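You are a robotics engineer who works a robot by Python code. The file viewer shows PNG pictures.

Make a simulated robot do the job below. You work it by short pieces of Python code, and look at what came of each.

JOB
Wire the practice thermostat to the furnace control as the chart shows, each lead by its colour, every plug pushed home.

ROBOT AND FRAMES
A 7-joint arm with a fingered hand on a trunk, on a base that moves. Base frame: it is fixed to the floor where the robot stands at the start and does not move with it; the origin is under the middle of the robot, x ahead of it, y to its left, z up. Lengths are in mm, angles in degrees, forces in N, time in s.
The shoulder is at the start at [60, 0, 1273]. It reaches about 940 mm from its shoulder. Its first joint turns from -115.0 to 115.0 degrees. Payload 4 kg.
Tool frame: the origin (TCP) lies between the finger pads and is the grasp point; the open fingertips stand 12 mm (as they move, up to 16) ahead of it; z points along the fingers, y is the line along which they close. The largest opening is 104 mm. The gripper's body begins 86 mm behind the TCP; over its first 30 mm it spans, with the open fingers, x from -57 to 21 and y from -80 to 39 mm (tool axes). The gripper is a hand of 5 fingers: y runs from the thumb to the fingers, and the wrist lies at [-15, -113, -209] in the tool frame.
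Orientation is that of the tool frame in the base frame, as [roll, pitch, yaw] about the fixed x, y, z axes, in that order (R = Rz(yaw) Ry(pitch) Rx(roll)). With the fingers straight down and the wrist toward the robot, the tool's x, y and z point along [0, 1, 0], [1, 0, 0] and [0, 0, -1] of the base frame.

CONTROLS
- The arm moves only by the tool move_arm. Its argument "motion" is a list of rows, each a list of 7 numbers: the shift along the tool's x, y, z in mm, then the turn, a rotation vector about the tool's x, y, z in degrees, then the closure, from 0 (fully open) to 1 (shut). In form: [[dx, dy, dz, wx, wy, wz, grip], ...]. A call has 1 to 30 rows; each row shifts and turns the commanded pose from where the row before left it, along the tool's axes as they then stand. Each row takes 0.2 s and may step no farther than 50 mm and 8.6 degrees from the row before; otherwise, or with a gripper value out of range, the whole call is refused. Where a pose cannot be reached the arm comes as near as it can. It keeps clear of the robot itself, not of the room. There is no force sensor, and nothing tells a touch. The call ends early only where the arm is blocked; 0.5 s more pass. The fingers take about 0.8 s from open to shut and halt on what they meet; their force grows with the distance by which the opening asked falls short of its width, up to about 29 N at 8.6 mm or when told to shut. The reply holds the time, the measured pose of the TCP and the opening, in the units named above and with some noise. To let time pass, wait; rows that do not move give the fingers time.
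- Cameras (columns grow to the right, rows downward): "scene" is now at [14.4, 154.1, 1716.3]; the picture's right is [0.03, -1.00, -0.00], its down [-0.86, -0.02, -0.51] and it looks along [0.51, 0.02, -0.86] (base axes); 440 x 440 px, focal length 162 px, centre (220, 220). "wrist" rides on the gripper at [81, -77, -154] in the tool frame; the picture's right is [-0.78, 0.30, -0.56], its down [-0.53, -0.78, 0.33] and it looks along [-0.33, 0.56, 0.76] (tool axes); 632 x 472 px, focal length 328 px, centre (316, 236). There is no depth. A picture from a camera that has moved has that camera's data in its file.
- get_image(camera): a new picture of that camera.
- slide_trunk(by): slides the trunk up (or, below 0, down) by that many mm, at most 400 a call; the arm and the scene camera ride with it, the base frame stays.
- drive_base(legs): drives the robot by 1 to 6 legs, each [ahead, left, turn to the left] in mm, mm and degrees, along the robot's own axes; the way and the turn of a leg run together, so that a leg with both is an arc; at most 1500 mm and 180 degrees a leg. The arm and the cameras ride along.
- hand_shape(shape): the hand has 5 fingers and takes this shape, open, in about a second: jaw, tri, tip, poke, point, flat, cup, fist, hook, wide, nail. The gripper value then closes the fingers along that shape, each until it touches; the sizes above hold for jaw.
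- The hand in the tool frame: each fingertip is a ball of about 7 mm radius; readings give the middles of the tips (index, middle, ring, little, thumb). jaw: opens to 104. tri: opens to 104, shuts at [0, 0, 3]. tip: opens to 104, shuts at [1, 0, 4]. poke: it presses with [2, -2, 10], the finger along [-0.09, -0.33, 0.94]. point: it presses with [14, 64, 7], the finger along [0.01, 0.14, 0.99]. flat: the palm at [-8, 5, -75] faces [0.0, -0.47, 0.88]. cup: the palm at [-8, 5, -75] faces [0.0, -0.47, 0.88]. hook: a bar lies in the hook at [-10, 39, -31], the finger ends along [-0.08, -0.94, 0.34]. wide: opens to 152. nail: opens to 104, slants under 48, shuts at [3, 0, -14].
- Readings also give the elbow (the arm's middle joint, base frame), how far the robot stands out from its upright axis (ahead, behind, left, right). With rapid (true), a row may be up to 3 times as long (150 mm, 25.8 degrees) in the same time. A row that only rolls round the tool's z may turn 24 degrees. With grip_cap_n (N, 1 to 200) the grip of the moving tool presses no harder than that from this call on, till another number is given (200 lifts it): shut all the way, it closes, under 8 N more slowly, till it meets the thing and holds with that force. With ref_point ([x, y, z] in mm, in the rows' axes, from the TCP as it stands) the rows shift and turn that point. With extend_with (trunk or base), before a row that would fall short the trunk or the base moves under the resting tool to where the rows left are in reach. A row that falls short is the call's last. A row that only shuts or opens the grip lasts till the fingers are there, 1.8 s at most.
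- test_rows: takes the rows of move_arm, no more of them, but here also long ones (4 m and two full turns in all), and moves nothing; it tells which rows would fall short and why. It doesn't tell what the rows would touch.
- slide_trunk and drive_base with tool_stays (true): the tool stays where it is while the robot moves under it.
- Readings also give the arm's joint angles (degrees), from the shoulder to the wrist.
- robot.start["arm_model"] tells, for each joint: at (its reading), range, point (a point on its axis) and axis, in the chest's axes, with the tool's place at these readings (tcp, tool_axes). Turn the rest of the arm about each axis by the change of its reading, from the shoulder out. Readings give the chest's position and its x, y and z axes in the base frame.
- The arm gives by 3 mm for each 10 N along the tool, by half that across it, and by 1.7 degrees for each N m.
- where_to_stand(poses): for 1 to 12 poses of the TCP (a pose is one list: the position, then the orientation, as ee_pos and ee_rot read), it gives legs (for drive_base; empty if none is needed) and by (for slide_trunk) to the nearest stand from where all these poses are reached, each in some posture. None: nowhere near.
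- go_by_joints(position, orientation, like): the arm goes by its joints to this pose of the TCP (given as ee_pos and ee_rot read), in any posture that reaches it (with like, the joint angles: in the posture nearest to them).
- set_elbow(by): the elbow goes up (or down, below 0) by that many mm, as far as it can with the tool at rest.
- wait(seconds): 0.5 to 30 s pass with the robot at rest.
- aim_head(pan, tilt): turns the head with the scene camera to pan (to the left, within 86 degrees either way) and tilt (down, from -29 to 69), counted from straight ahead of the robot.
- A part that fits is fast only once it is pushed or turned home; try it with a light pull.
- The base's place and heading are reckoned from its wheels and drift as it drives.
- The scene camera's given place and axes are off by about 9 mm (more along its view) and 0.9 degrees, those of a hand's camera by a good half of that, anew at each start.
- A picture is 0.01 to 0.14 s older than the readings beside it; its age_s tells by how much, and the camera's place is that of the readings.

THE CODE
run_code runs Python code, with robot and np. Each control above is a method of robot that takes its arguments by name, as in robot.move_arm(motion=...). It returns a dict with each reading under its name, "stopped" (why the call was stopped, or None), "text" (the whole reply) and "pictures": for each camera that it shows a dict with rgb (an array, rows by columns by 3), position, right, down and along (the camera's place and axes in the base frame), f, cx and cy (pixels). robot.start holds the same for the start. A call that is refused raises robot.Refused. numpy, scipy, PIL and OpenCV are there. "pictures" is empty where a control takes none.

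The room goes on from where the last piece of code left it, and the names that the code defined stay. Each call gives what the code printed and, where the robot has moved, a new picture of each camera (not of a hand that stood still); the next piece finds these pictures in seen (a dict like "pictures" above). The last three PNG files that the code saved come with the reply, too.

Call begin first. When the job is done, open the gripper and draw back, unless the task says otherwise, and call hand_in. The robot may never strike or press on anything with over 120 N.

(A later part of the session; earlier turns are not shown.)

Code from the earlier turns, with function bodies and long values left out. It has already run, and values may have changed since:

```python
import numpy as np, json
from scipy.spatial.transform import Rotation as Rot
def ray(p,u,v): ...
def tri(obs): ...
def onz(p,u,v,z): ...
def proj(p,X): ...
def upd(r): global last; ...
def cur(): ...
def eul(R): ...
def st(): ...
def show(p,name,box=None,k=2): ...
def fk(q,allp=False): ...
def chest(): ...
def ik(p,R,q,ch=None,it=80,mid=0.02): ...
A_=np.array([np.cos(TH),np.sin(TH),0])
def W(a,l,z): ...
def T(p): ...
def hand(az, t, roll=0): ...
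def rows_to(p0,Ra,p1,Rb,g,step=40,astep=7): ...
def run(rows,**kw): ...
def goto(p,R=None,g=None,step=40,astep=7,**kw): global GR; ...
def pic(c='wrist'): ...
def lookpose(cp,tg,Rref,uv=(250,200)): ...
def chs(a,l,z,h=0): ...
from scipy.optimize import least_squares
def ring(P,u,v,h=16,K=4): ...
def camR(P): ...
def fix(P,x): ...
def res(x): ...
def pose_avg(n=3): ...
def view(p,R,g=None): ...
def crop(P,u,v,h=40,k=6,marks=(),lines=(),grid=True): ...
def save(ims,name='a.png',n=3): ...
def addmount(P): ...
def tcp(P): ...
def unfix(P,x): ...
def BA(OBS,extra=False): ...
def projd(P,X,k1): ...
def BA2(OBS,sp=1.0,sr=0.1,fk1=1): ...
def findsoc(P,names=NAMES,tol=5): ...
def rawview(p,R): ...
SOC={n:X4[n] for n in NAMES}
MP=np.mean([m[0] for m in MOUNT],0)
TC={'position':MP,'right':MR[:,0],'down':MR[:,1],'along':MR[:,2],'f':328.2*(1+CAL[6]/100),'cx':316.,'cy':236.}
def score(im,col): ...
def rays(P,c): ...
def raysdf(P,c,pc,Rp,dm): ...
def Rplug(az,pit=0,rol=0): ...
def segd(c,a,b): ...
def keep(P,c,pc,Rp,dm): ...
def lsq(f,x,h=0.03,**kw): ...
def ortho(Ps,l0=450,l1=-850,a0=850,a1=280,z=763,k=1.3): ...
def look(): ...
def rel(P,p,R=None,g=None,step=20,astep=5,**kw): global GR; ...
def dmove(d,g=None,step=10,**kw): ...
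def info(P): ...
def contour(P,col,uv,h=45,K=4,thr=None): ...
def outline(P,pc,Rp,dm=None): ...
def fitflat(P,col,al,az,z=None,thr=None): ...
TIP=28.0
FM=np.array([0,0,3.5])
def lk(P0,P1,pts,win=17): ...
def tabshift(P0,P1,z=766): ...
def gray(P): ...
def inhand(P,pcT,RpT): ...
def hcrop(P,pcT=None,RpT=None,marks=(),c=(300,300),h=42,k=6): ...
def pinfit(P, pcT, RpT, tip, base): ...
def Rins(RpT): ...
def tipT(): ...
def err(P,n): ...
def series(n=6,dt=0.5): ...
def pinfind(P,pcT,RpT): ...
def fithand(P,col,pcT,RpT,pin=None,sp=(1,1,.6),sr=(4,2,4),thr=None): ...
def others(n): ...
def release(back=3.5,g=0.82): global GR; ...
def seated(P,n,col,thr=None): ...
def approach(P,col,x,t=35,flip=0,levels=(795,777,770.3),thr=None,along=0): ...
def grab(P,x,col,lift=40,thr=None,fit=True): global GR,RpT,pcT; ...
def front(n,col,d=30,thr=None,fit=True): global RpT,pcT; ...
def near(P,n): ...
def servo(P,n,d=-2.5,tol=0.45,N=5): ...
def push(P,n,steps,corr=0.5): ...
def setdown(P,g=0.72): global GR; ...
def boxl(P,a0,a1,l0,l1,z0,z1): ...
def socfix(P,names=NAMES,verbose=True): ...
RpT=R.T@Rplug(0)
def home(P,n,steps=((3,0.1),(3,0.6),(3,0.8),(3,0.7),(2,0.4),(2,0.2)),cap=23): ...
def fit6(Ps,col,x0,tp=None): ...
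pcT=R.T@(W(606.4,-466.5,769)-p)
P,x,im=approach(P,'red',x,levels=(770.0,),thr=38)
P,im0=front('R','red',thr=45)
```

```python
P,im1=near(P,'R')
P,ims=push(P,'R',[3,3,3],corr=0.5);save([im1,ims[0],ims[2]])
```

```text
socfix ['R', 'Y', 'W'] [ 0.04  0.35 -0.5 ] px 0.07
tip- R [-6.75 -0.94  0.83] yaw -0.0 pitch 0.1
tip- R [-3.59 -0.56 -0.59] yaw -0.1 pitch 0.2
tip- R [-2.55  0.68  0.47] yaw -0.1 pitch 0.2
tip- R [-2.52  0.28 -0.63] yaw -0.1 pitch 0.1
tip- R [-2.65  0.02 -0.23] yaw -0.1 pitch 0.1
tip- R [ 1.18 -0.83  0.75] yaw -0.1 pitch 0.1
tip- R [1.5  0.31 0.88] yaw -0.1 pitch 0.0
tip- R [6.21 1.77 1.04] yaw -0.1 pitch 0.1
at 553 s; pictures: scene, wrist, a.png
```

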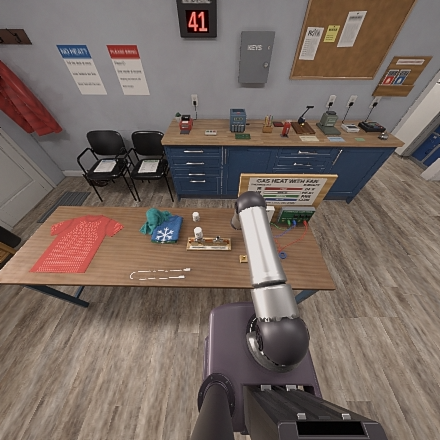

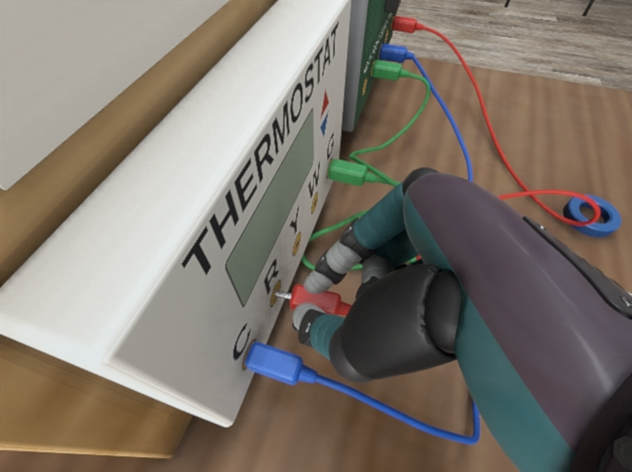

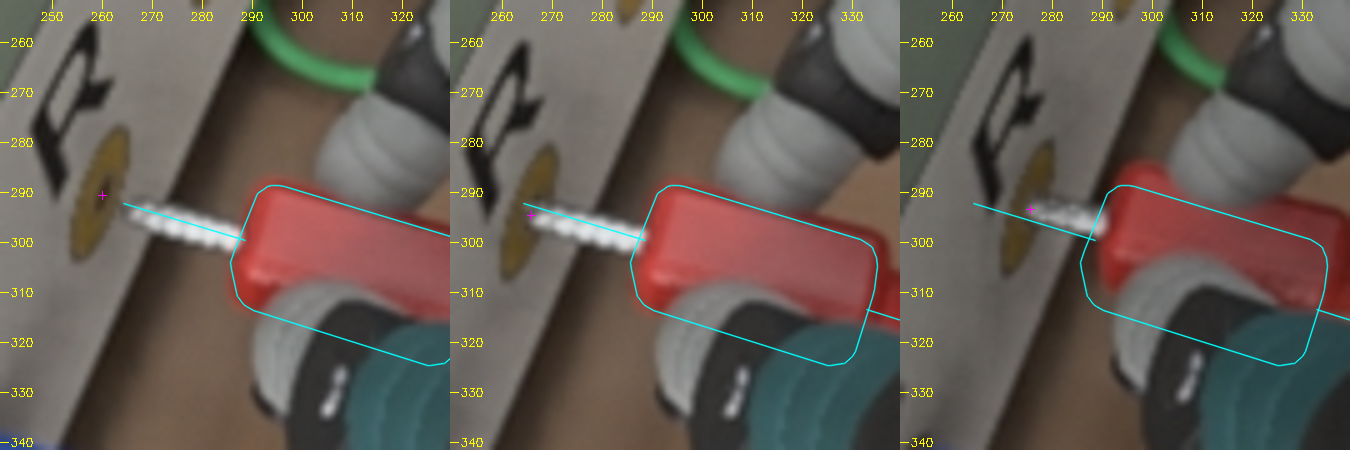

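```python
P,ims=push(P,'R',[2,2],corr=0.6);print(P['w'],P['ft'][[0,4]]);save(ims+[hcrop(P,c=(305,297),h=45,k=5)])
```

```text
tip- R [6.81 0.95 0.62] yaw -0.1 pitch 0.1
tip- R [7.49 0.22 0.99] yaw -0.0 pitch -0.0
7.4 [[  0.9   8.9   4.2]
 [ -1.4 -12.4   1.3]]
at 557 s; pictures: scene, wrist, a.png
```

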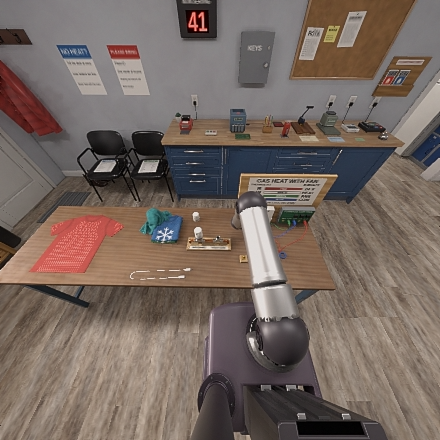

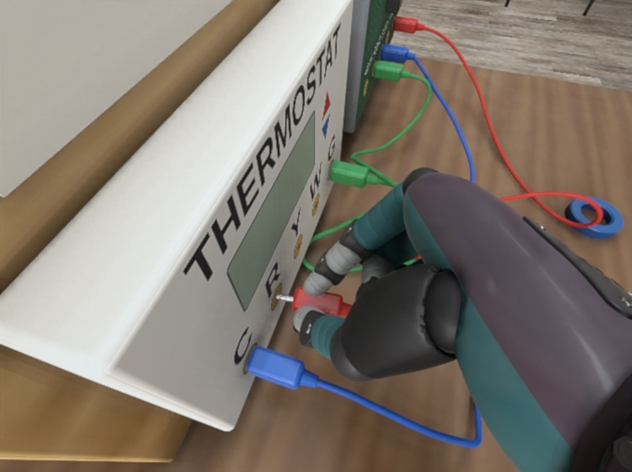

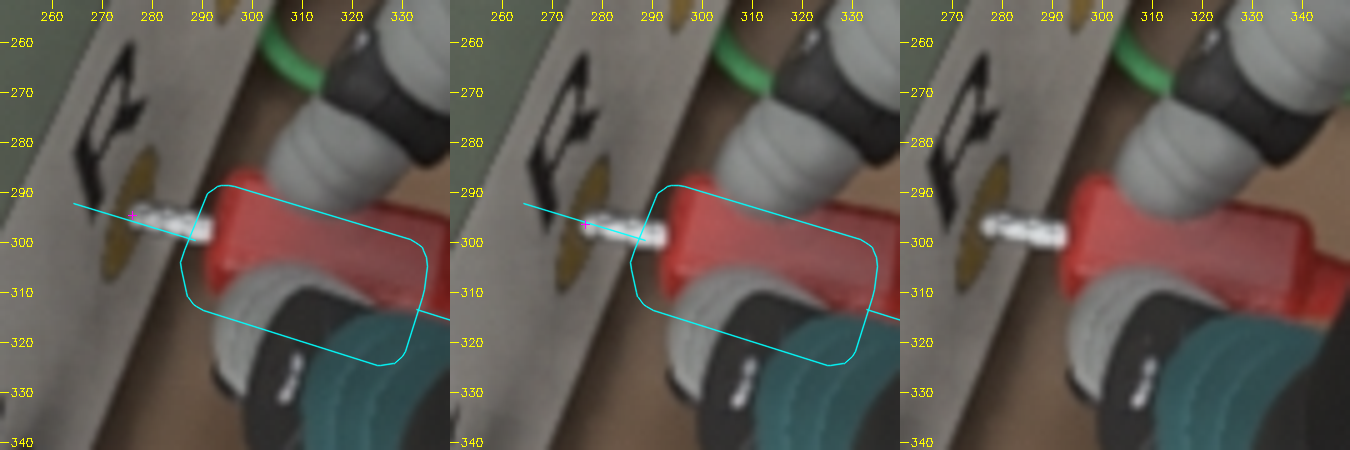

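```python
ims=[]
for d in [(-6,0,0),(-8,0,0),(-16,0,0)]:
    dmove(d,step=3);P=socfix(look(),others('R'),verbose=False);err(P,'R');print(P['w'],P['ft'][[0,4]].tolist());ims.append(hcrop(P,pcT,RpT,c=(300,297),h=45,k=5,marks=[proj(P,SOC['R'])]))
save(ims)
```

```text
tip- R [4.52 0.04 0.66] yaw -0.0 pitch 0.0
7.8 [[1.1, 6.9, 4.2], [0.2, -11.9, 1.9]]
tip- R [-3.06 -0.72 -0.18] yaw -0.1 pitch 0.1
7.8 [[1.1, 6.9, 4.2], [2.6, -12.4, 1.8]]
tip- R [-19.93  -1.53  -1.3 ] yaw -0.1 pitch 0.1
7.7 [[1.5, 7.8, 4.5], [0.5, -12.1, 2.1]]
at 562 s; pictures: scene, wrist, a.png
```

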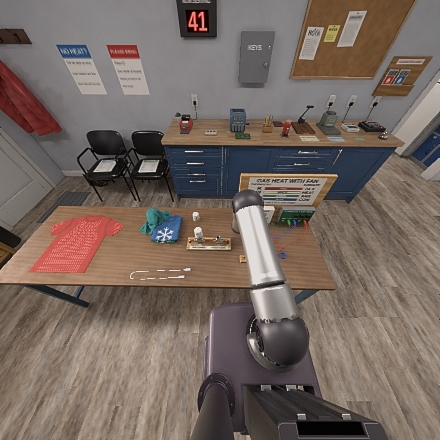

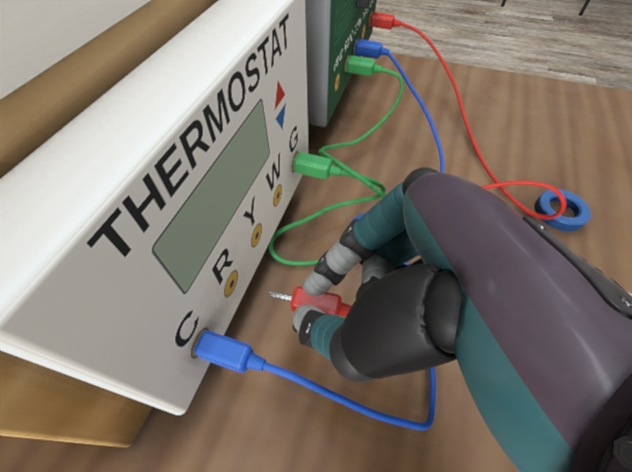

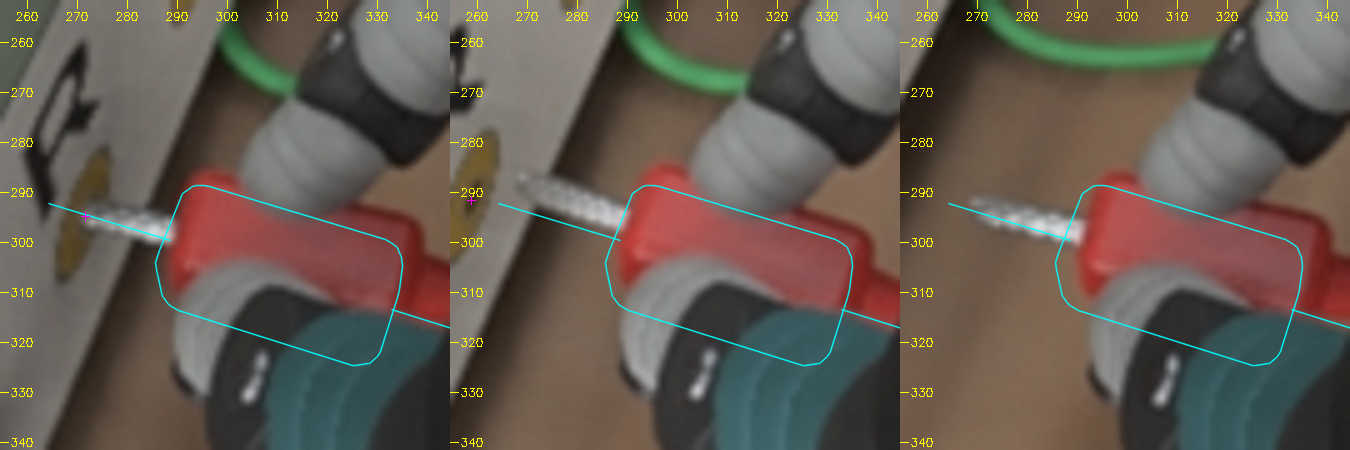

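```python
goto(W(640,-360,850),hand(10,35),step=12,astep=4)
goto(W(590,-380,830),hand(80,35),step=12,astep=5);st()
goto(W(580,-385,790),hand(95,35),step=10,astep=5);P=look();info(P)
p,R=P['pose'];dmove((0,0,772.5-(p+R@FM)[2]),step=4);P=look();i0=hcrop(P,k=5)
GR=0.72;run([[0,0,0,0,0,0,GR]]);P=look();i1=hcrop(P,k=5)
dmove((0,0,35),step=10);P=look();info(P);save([i0,i1,hcrop(P,k=5)])
```

```text
pos [691.9, -126.4, 829.3] rot [179.9, -34.9, 102.6] w 7.6 q [26.3, 70.2, -2.1, 95.3, -66.1, -43.6, 67.7] elbow [522.7, -261.2, 1330.7] t 567.8
tcp [ 581.37 -384.81  792.22] az 95.0 t 34.9 roll -0.2 w 7.6 ft [[1.5, 7.8, 4.5], [0.7, -11.7, 2.3]] q [26.4, 78.0, -5.5, 83.5, -84.8, -50.0, 74.7] elb [ 394. -447. 1287.]
tcp [ 579.15 -384.75  809.05] az 94.9 t 34.8 roll -0.1 w 28.9 ft [[-0.4, 21.6, 4.3], [0.5, -21.3, 2.1]] q [26.1, 75.2, -5.9, 86.0, -85.0, -50.3, 75.1] elb [ 391. -447. 1302.]
at 576 s; pictures: scene, wrist, a.png
```

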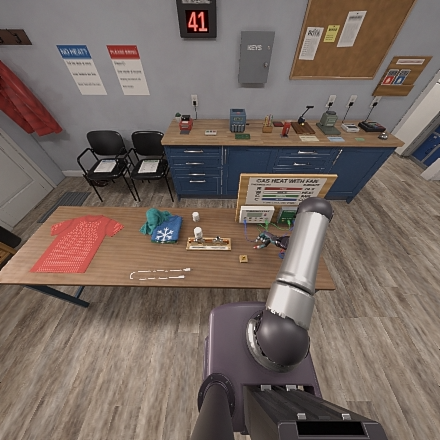

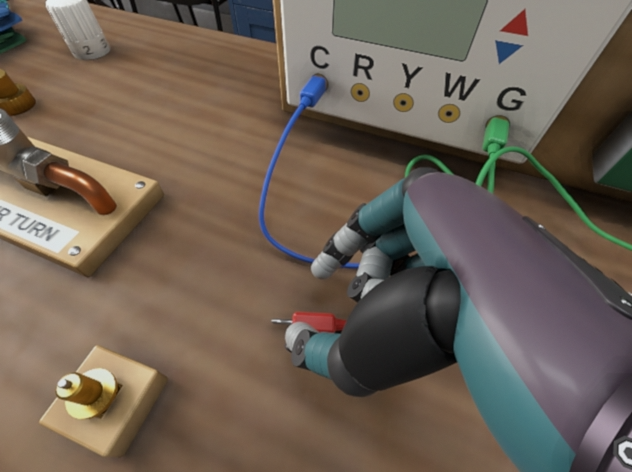

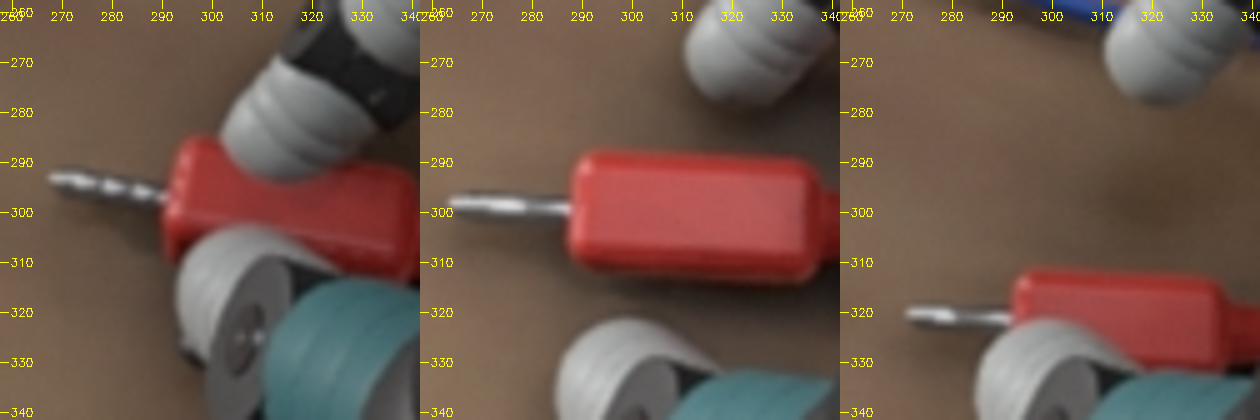

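```python
c=T(onz(P,313,322,768.3));t_=T(onz(P,271,320,768.3));az=np.degrees(np.arctan2(t_[1]-c[1],t_[0]-c[0]));print(c,az)
x=np.array([c[0],c[1],az])
P,x,im=approach(P,'red',x,levels=(779,769.0),thr=38,along=-1)
P=grab(P,x,'red',thr=45)
```

```text
[ 580.92 -382.6   768.3 ] 109.77369904643675
fit red [ 579.93 -382.48  109.91] n 100 mean -0.13 sd 0.40
fit red [ 580.44 -381.68  109.53] n 101 mean -0.20 sd 0.40
to go [ 0.48  0.97 -0.95]
tcp [ 580.98 -385.49  772.81] az 109.9 t 35.2 roll 0.2 w 29.7 ft [[-0.4, 21.6, 4.3], [0.5, -21.3, 2.1]] q [24.4, 84.3, -9.5, 70.5, -98.1, -58.9, 80.4] elb [ 402. -441. 1247.]
plug in tool [0.48 0.78 5.85]
tcp [ 580.78 -385.96  811.2 ] az 109.9 t 35.2 roll 0.1 w 7.7 ft [[1.0, 11.7, 4.0], [0.9, -13.1, 2.7]] q [23.7, 78.4, -10.5, 75.6, -98.6, -60.0, 81.3] elb [ 401. -428. 1286.]
inhand d [-0.69  0.37  0.01 -1.49  0.33  1.82  0.2 ] n 62 sd 0.32 pin [264.24 288.78] [284.37 293.89] [-0.07 -0.14 -0.12]
at 585 s; pictures: scene, wrist, a.png
```

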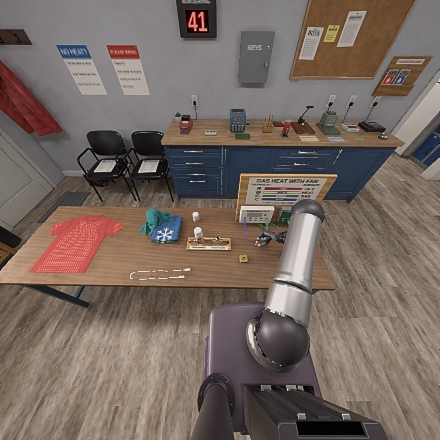

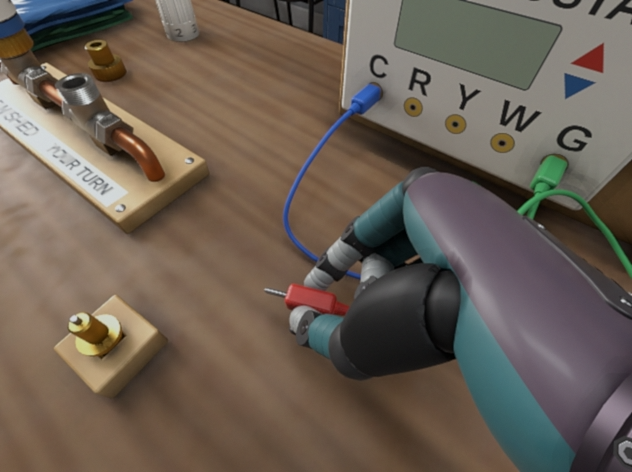

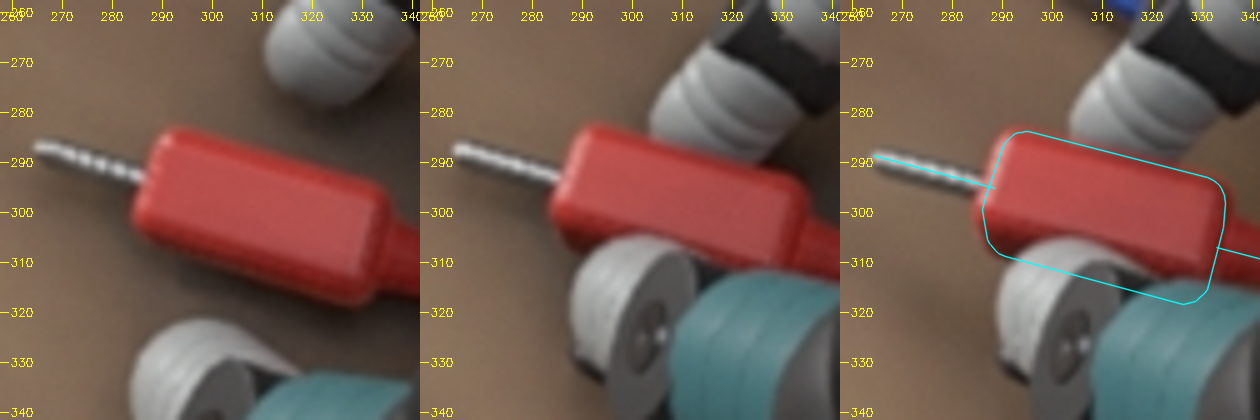

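```python
goto(W(600,-375,870),hand(75,35),step=15,astep=5);st()
goto(W(650,-355,865),hand(5,35),step=15,astep=5);st()
P,im0=front('R','red',thr=45)
P,im1=near(P,'R');save([im0,im1])
```

```text
pos [699.3, -116.7, 869.3] rot [-179.7, -34.9, 97.3] w 7.7 q [23.9, 63.4, -2.1, 100.3, -60.5, -40.8, 69.6] elbow [507.8, -251.3, 1370.0] t 586.7
pos [737.3, -80.2, 864.2] rot [179.7, -35.2, 27.4] w 7.1 q [-21.6, 67.5, -19.8, 97.2, 76.8, -26.6, 34.9] elbow [421.6, -19.2, 1346.2] t 591.4
off by [-3.26 -1.56  3.63] 0.10168118204923995
socfix ['R', 'Y', 'W', 'HEAT'] [-0.28  0.63 -0.73] px 0.06
tcp [ 691.05 -350.67  834.22] az -1.4 t 35.5 roll 0.0 w 8.0 ft [[1.0, 11.7, 4.0], [0.8, -13.3, 2.8]] q [-17.7, 74.1, -14.8, 83.0, 96.2, -31.7, 17.5] elb [ 403. -193. 1309.]
inhand d [ 1.04  1.22  0.2   0.08 -2.84 -4.82  0.46] n 66 sd 0.19 pin [262.38 285.42] [285.52 293.72] [ 0.63 -0.06 -0.1 ]
tip- R [-31.97  -0.86   5.53] yaw -4.6 pitch 2.9
socfix ['R', 'Y', 'W'] [0.21 0.04 0.36] px 0.05
tip- R [-6.52 -0.65  0.4 ] yaw 0.0 pitch 0.2
tip- R [-2.75  0.33 -0.04] yaw 0.0 pitch 0.1
at 596 s; pictures: scene, wrist, a.png
```

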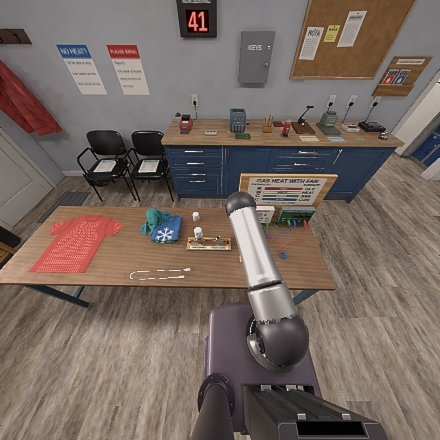

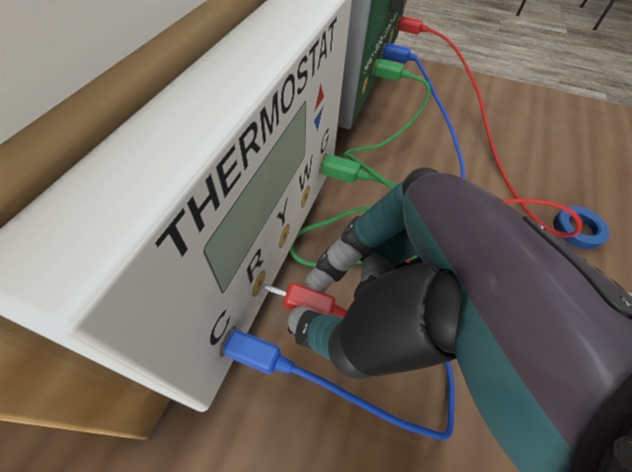

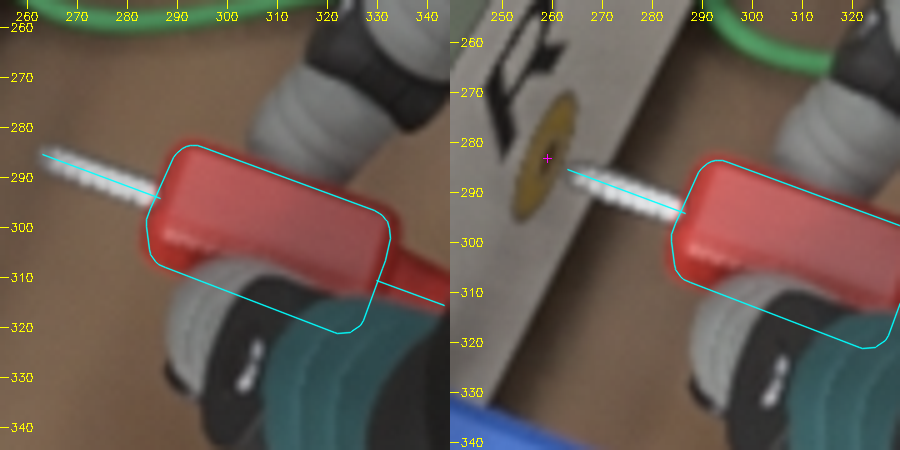

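```python
v=tipT()-MP;v/=np.linalg.norm(v);pcT=pcT+0.8*v
P,ims=push(P,'R',[1.5,2,2,2],corr=0.6);save(ims,n=4)
```

```text
tip- R [-1.47 -0.23 -1.73] yaw 0.0 pitch 0.1
tip- R [ 0.74 -0.19 -1.18] yaw 0.0 pitch 0.1
tip- R [ 2.67 -0.84 -0.67] yaw -0.0 pitch 0.2
tip- R [ 3.2  -0.83  0.02] yaw -0.1 pitch 0.0
at 601 s; pictures: scene, wrist, a.png
```

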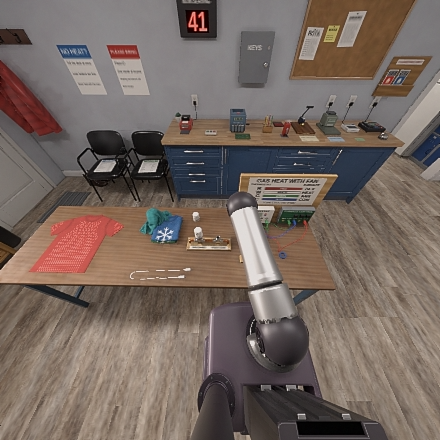

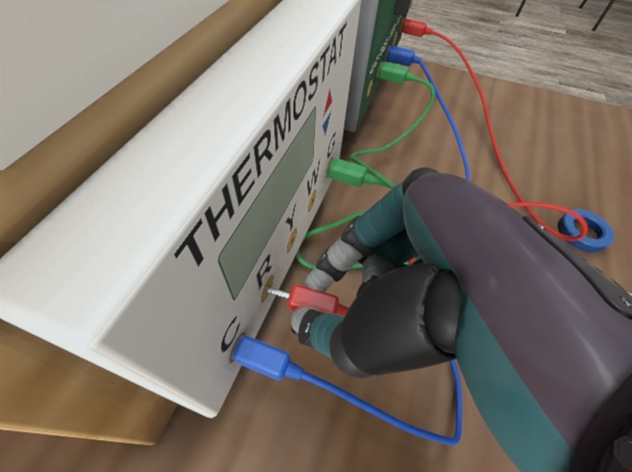

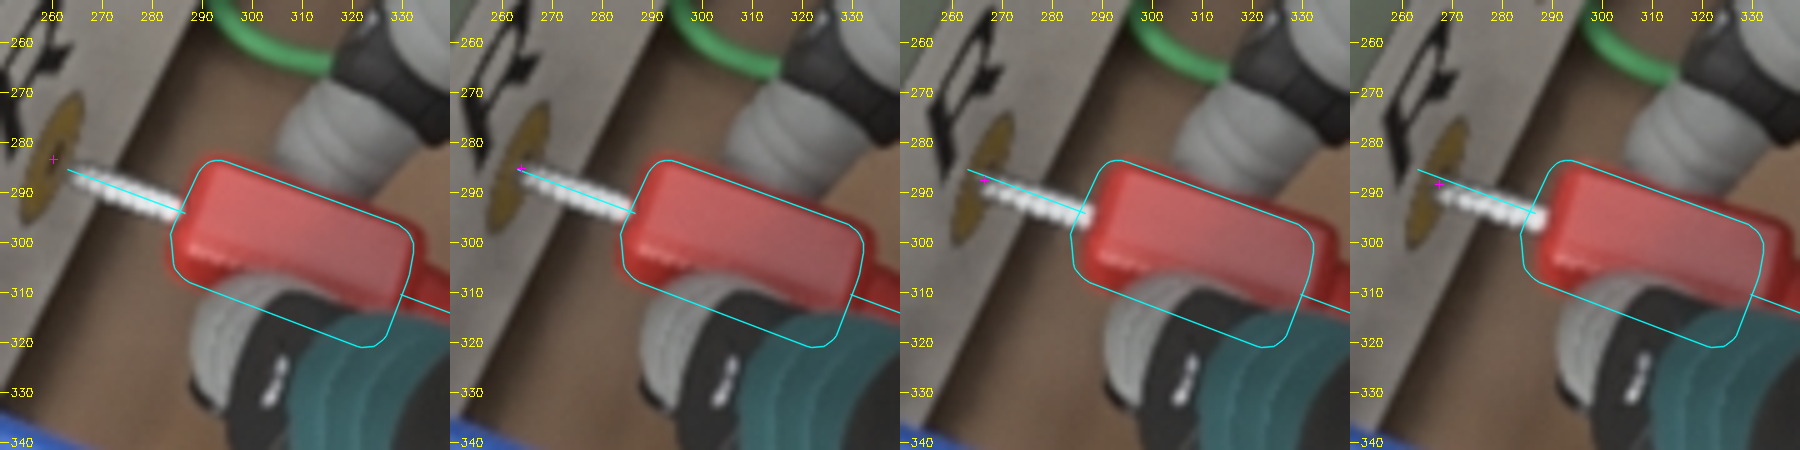

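```python
dmove((-6.5,0.3,0.5),step=3);P=socfix(look(),others(None));P=servo(P,'R',d=-1.8,tol=0.4,N=6)
save([hcrop(P,pcT,RpT,c=(280,292),h=35,k=7,marks=[proj(P,SOC['R'])]),hcrop(P,c=(280,292),h=35,k=7)])
```

```text
socfix ['R', 'Y', 'W'] [ 0.39 -0.22 -0.01] px 0.11
tip- R [-0.92  0.14 -0.08] yaw -0.0 pitch 0.2
at 602 s; pictures: scene, wrist, a.png
```

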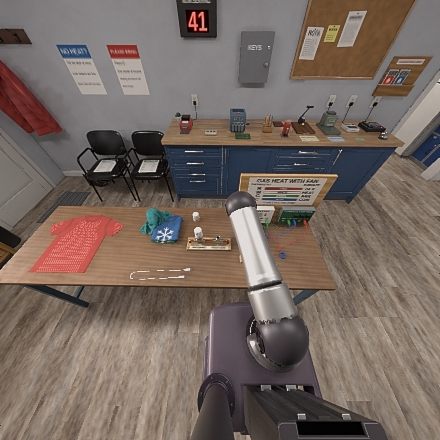

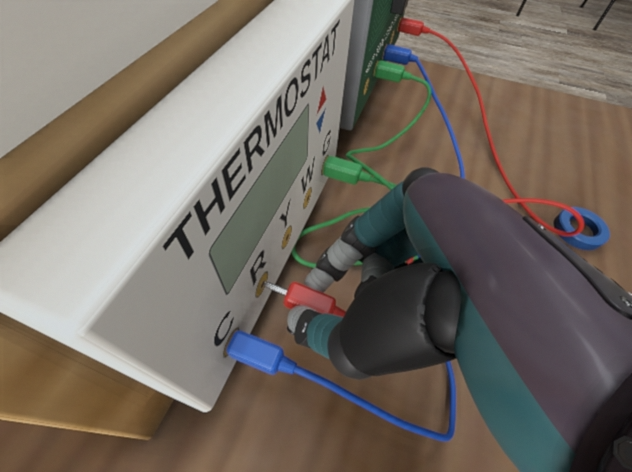

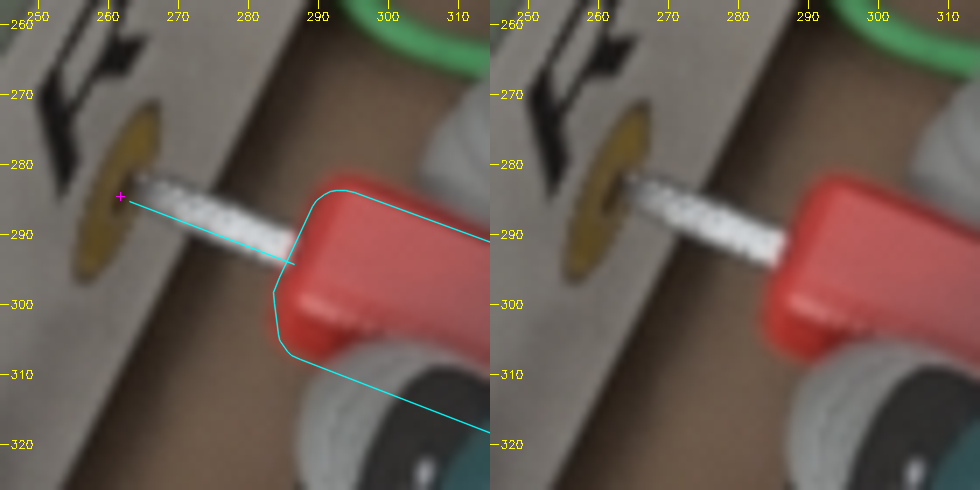

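```python
ims=[]
for i in range(3):
    upd(robot.wait(seconds=1.5));P=socfix(look(),others(None),verbose=False);err(P,'R');ims.append(hcrop(P,pcT,RpT,c=(280,292),h=35,k=7,marks=[proj(P,SOC['R'])]))
save(ims)
```

```text
tip- R [-1.01  0.43  0.25] yaw -0.0 pitch 0.2
tip- R [-1.07  0.41  0.22] yaw -0.0 pitch 0.2
tip- R [-1.05  0.39  0.27] yaw -0.0 pitch 0.2
at 608 s; pictures: scene, wrist, a.png
```

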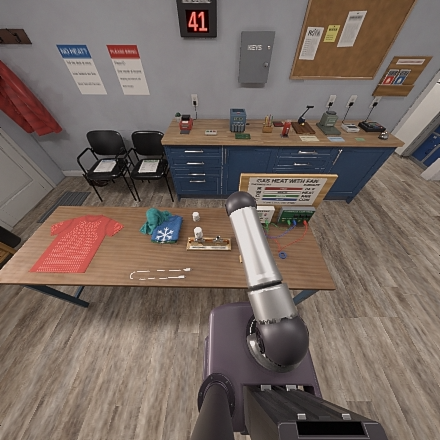

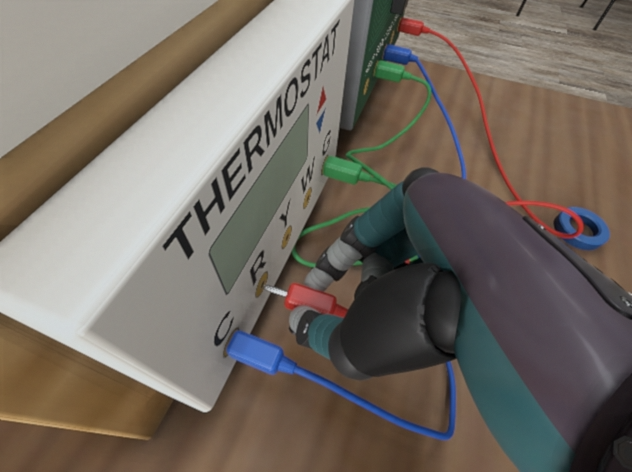

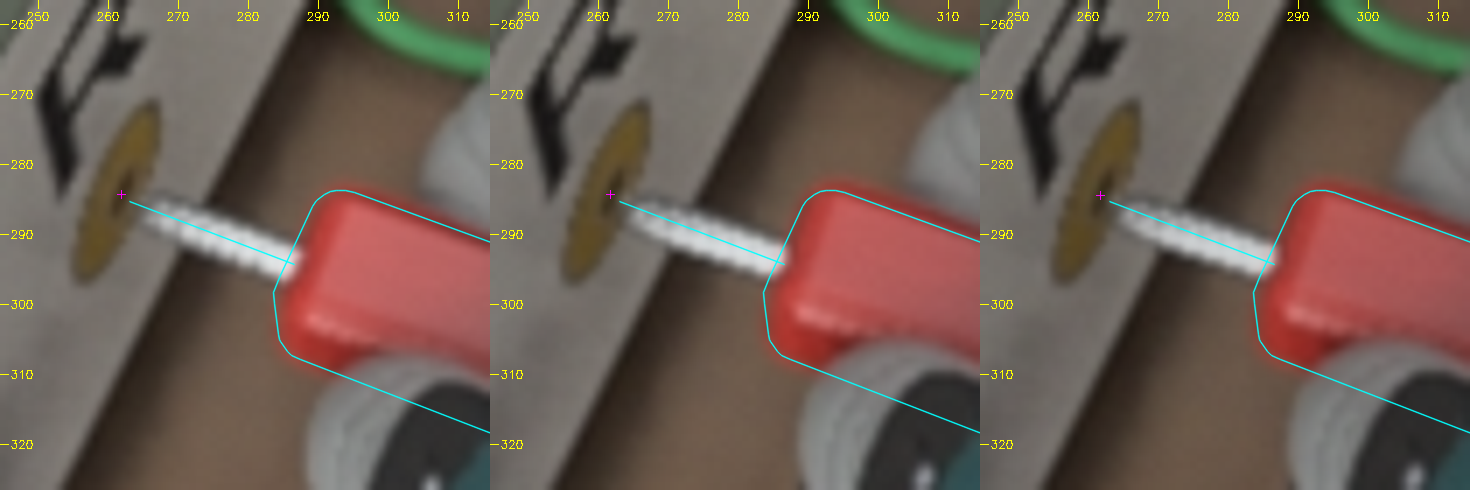

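```python
dmove((2.5,-0.2,0.3),step=2);P=socfix(look(),others('R'),verbose=False);err(P,'R');i0=hcrop(P,pcT,RpT,c=(295,297),h=45,k=5,marks=[proj(P,SOC['R'])])
P,ims=push(P,'R',[2,2],corr=0.4);save([i0]+ims)
```

```text
tip- R [0.97 1.25 0.54] yaw -0.0 pitch 0.2
tip- R [2.56 0.46 0.13] yaw 0.0 pitch 0.1
tip- R [ 2.69 -0.14  0.71] yaw 0.1 pitch 0.1
at 612 s; pictures: scene, wrist, a.png
```

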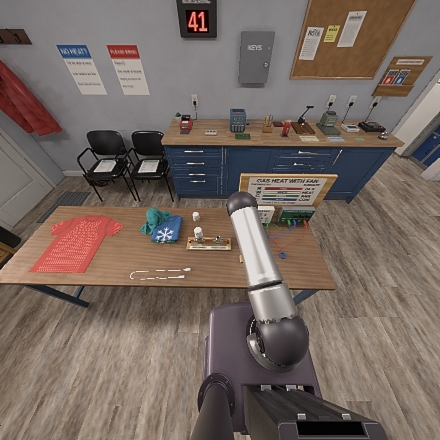

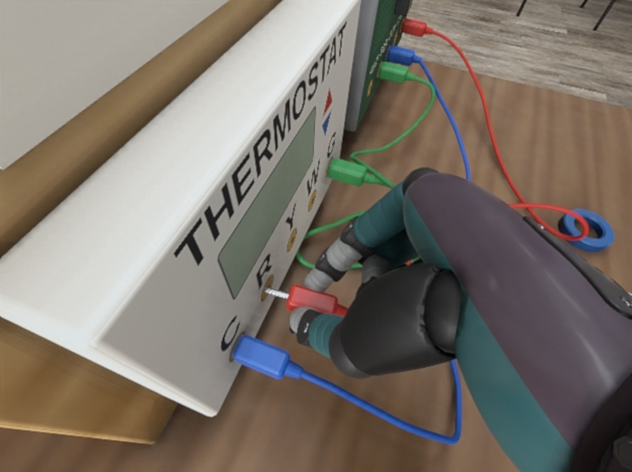

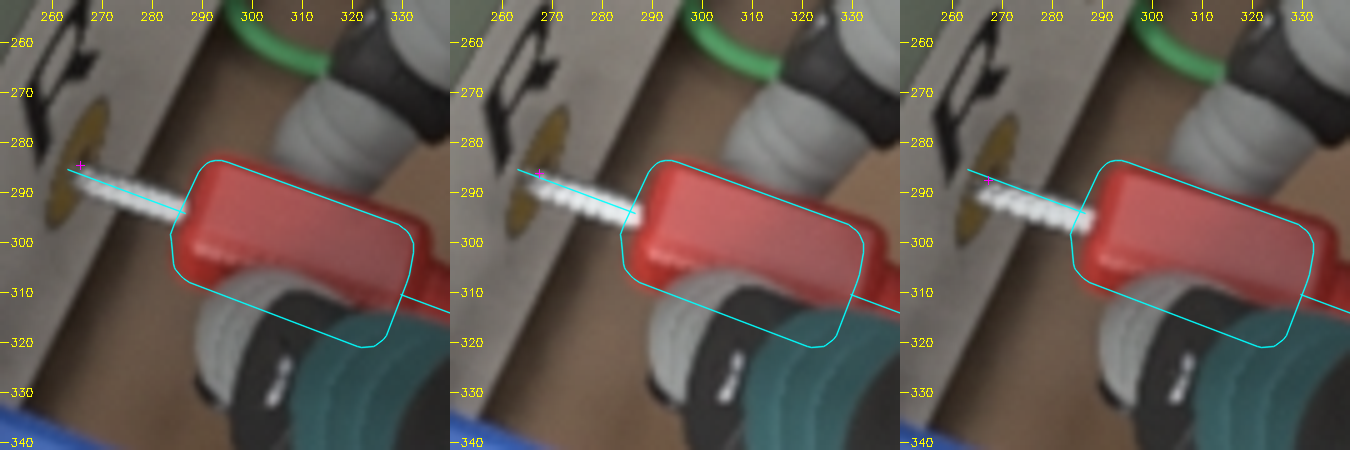

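```python
ims=[]
for d in [(-3,-1.2,-0.3),(0,-0.6,0)]:
    dmove(d,step=2);upd(robot.wait(seconds=1));P=socfix(look(),others('R'),verbose=False);err(P,'R');ims.append(hcrop(P,c=(280,292),h=35,k=7))
save(ims)
```

```text
tip- R [ 1.6  -0.75  0.75] yaw -0.0 pitch 0.2
tip- R [ 1.58 -0.73  0.72] yaw -0.0 pitch 0.2
at 617 s; pictures: scene, wrist, a.png
```

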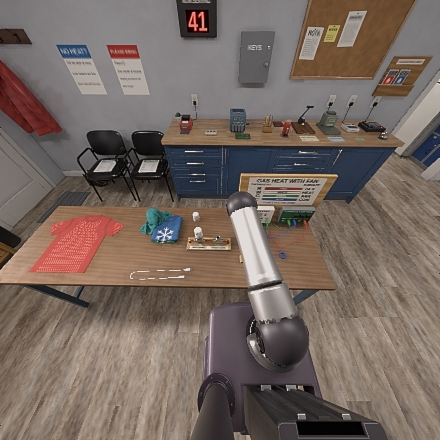

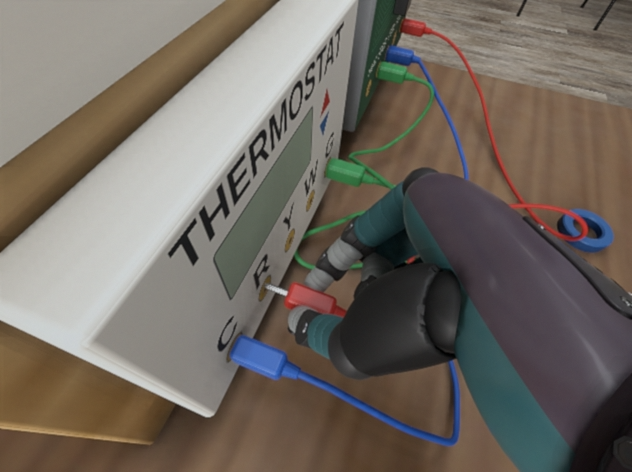

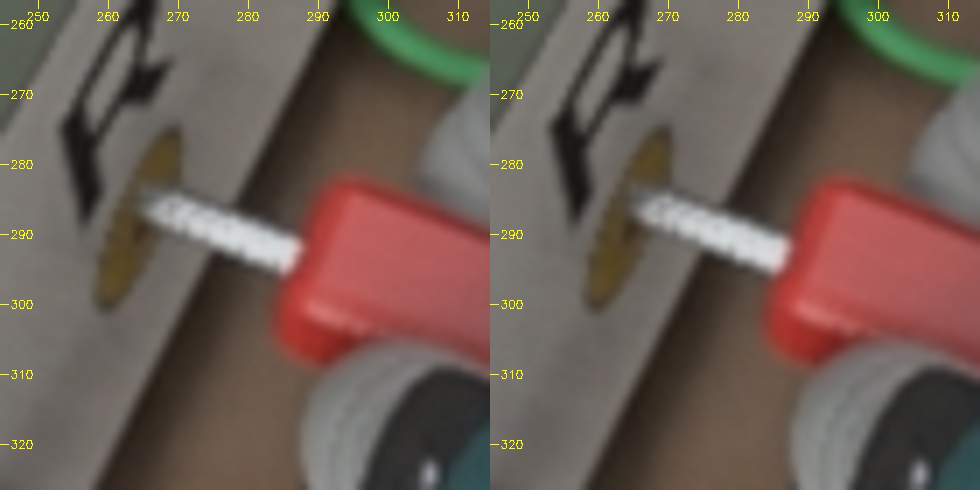

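```python
def onface(P,u,v,a=755.0):
    o,d=ray(P,u,v);return o+d*(a-o@A_)/(d@A_)
for uv in [(263.5,284.7),(264.3,285),(262.8,284.4)]: print(T(onface(P,*uv)-SOC['R']))
print(proj(P,SOC['R']))
dmove((-25,0,0),step=5);upd(robot.wait(seconds=2));P=socfix(look(),others(None));err(P,'R')
for thr in (45,60):
    a,b=fithand(P,'red',pcT,RpT,sp=(1,1,.5),sr=(6,10,5),thr=thr);print(T(P['pose'][1]@b[:,0]),a)
save([hcrop(P,a,b,h=45,k=7),hcrop(P,h=45,k=7)])
```

```text
[-0.02  0.88  5.87]
[-0.02  0.19  4.16]
[-0.02  1.47  7.36]
[265.04 287.89]
socfix ['R', 'Y', 'W'] [-1.19 -0.12 -0.88] px 0.07
tip- R [-22.26  -1.75   0.49] yaw 0.1 pitch 0.3
inhand d [-0.81 -0.18  0.1  -1.34 -4.59  0.18  0.58] n 66 sd 0.16 pin [264.14 284.34] [283.93 292.08] [-0.06 -0.28 -0.02]
[1.   0.01 0.08] [-0.   -0.42  6.08]
inhand d [-0.45 -0.06 -0.02  1.74 -2.43 -1.41  0.11] n 44 sd 0.54 pin [264.14 284.34] [283.93 292.08] [ 0.01 -0.68  0.07]
[ 1.   -0.02  0.05] [ 0.23 -0.52  6.37]
at 621 s; pictures: scene, wrist, a.png
```

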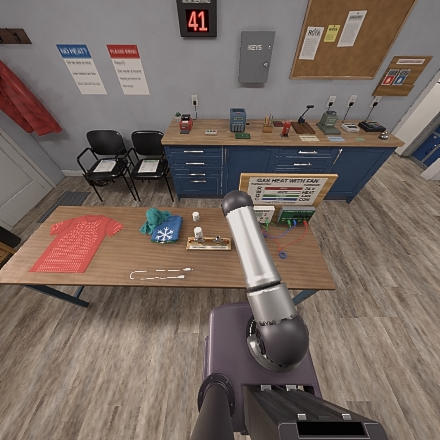

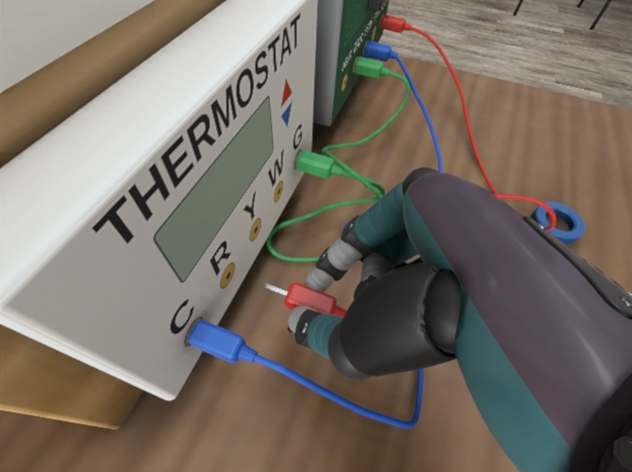

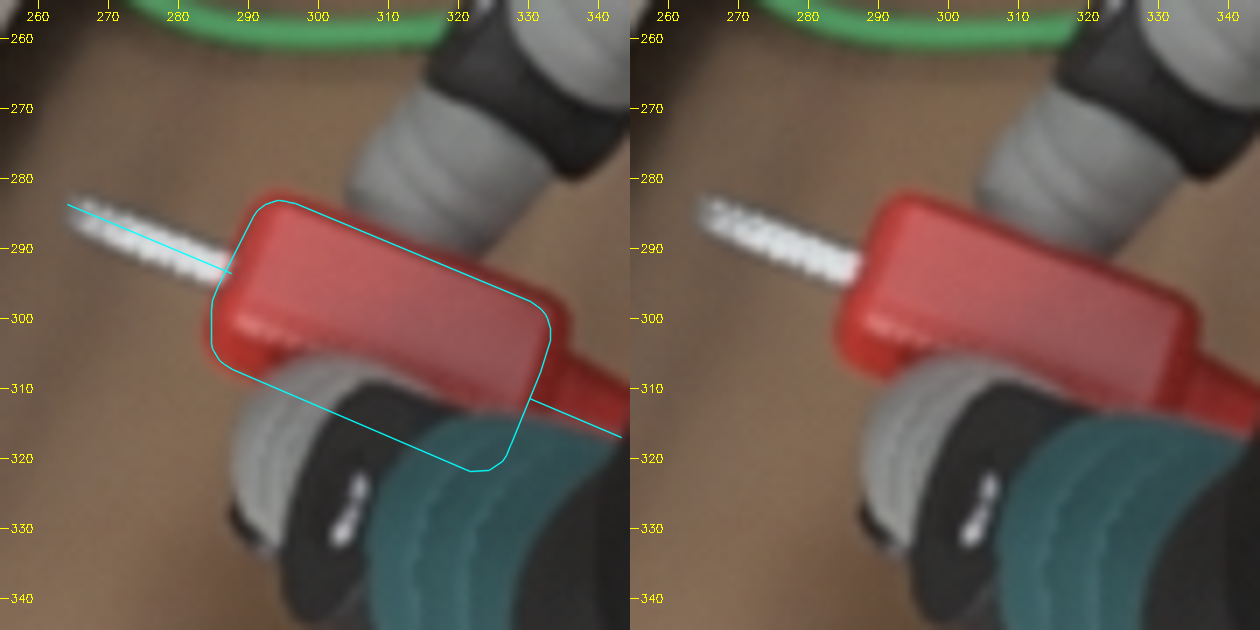

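```python
old=tipT();pcT,RpT=fithand(P,'red',pcT,RpT,sp=(1,1,.5),sr=(6,10,5),thr=45)
v=tipT()-MP;v/=np.linalg.norm(v);pcT=pcT-1.7*v;print(pcT,T(P['pose'][1]@(tipT()-old)))
def servo(P,n,d=-2.5,tol=0.45,N=5):
    e=err(P,n)
    for i in range(N):
        w=np.array([d,0,0])-e
        if abs(w[0])<1.2 and np.hypot(w[1],w[2])<tol: break
        dmove(w*0.85,step=5);P=socfix(look(),others(None),verbose=False);e=err(P,n)
    return P
P,im1=near(P,'R');upd(robot.wait(seconds=2));P=socfix(look(),others(None));info(P);err(P,'R')
save([hcrop(P,pcT,RpT,c=(280,292),h=35,k=7,marks=[proj(P,SOC['R'])]),hcrop(P,c=(280,292),h=35,k=7)])
```

```text
inhand d [-0.81 -0.18  0.1  -1.34 -4.59  0.18  0.58] n 66 sd 0.16 pin [264.14 284.34] [283.93 292.08] [-0.06 -0.28 -0.02]
[ 0.47 -1.07  4.58] [-1.36  0.61  3.86]
socfix ['R', 'Y', 'W'] [-0.32  0.25 -0.32] px 0.03
tip- R [-7.28 -0.14  1.26] yaw -0.0 pitch -0.2
tip- R [-3.12 -0.74 -1.04] yaw -0.0 pitch -0.2
tip- R [-2.19  0.03  0.17] yaw 0.0 pitch -0.2
socfix ['R', 'Y', 'W'] [-0.22  0.43  0.21] px 0.07
tcp [ 722.29 -352.51  829.92] az 3.0 t 27.8 roll -0.3 w 9.2 ft [[0.7, 10.3, 4.6], [0.9, -12.8, 2.9]] q [-9.6, 74.4, -7.1, 73.9, 105.0, -34.1, -8.0] elb [ 415. -238. 1302.]
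tip- R [-2.23  0.05  0.19] yaw 0.0 pitch -0.2
at 627 s; pictures: scene, wrist, a.png
```

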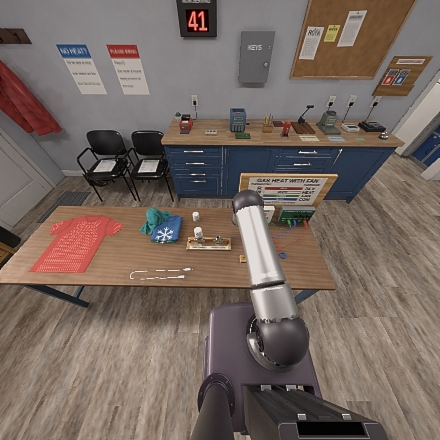

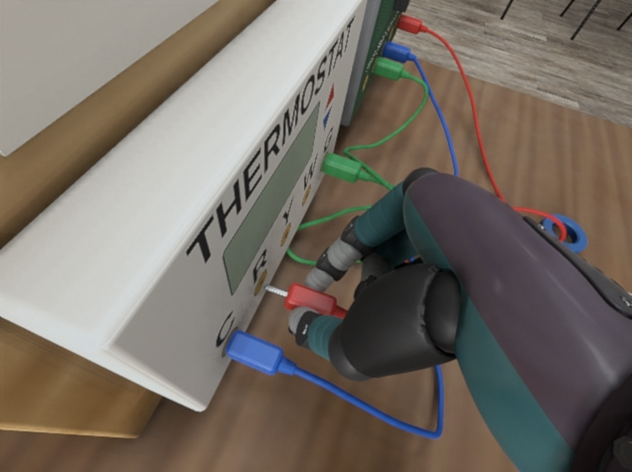

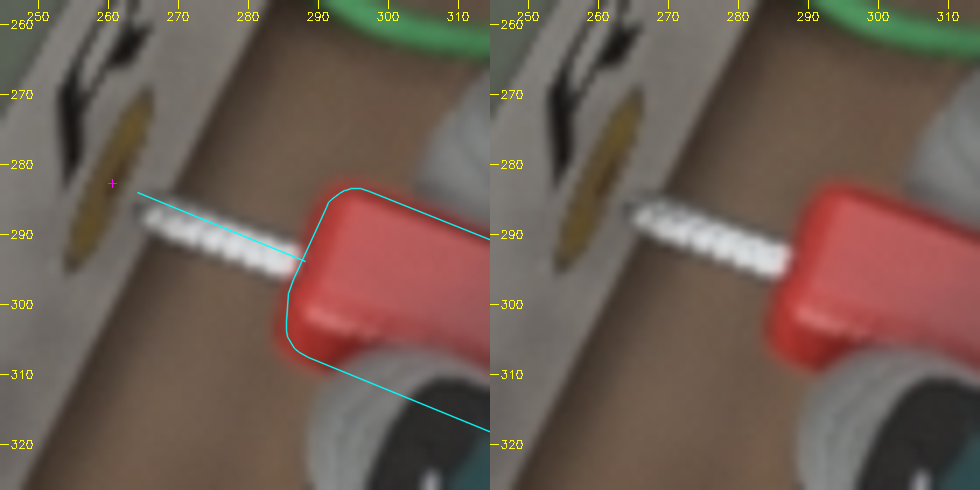

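```python
def pinyaw(tip,base):
    global pcT,RpT
    def G(x): return pcT+RpT[:,1]*x[0]+RpT[:,0]*x[2],RpT@Rot.from_euler('z',x[1],degrees=True).as_matrix()
    def f(x):
        pc,Rp=G(x);a=proj(TC,pc+Rp[:,0]*TIP);b=proj(TC,pc+Rp[:,0]*15);n=(a-b)/np.linalg.norm(a-b);n=np.array([-n[1],n[0]])
        return np.r_[(a-tip)/.3,(b-base)@n/.3,x/np.array([1,4,.5])]
    x=least_squares(f,np.zeros(3)).x;pcT,RpT=G(x);print('pinyaw',x)
pinyaw(np.array([263.8,286.2]),np.array([286,294]))
P=servo(P,'R',d=-1.8,tol=0.45);i0=hcrop(P,pcT,RpT,c=(280,292),h=35,k=6,marks=[proj(P,SOC['R'])])
ims=[i0]
for d in (3,2):
    P,_=push(P,'R',[d],corr=0.5);ims.append(hcrop(P,pcT,RpT,c=(280,292),h=35,k=6,marks=[proj(P,SOC['R'])]))
save(ims)
```

```text
pinyaw [-0.06  2.6  -0.34]
tip- R [-2.6   1.26  0.14] yaw 2.6 pitch -0.3
tip- R [-2.59  1.27  0.11] yaw 2.6 pitch -0.3
tip- R [-1.9   0.04 -0.88] yaw 2.6 pitch -0.4
tip- R [-1.77 -0.58 -0.18] yaw 2.5 pitch -0.4
tip- R [-1.77 -0.52 -0.15] yaw 2.5 pitch -0.4
tip- R [-1.85  0.39  0.37] yaw 2.6 pitch -0.4
tip- R [ 1.53  0.18 -0.05] yaw 2.6 pitch -0.4
tip- R [ 2.58 -0.46 -0.27] yaw 2.6 pitch -0.4
at 634 s; pictures: scene, wrist, a.png
```

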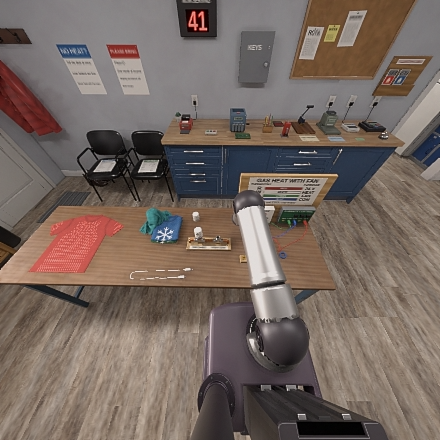

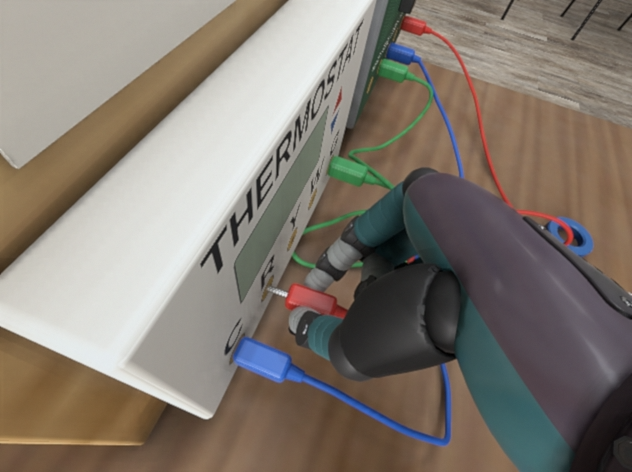

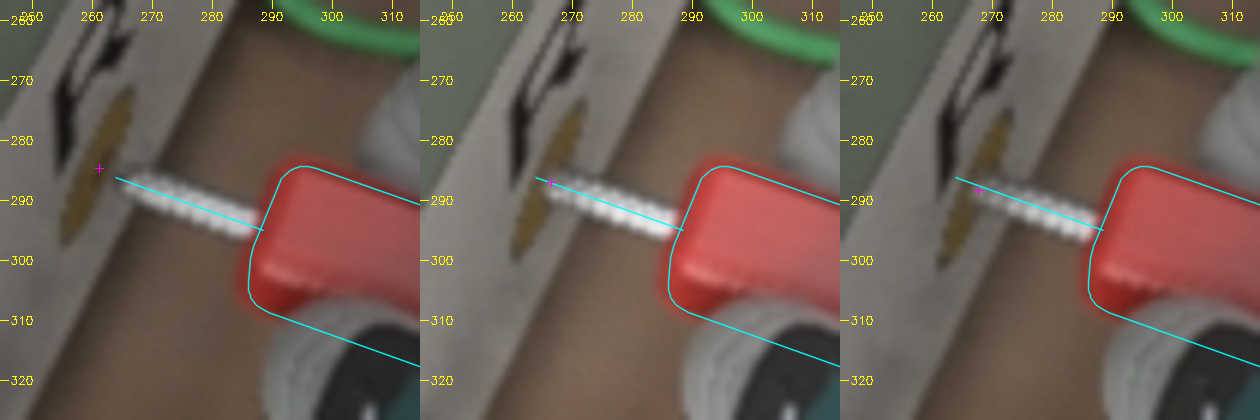

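```python
P,ims=push(P,'R',[2.5,2],corr=0.5);save(ims)
```

```text
tip- R [4.79 0.73 0.25] yaw 2.5 pitch -0.4
tip- R [ 5.64  0.24 -0.59] yaw 2.5 pitch -0.4
at 637 s; pictures: scene, wrist, a.png
```

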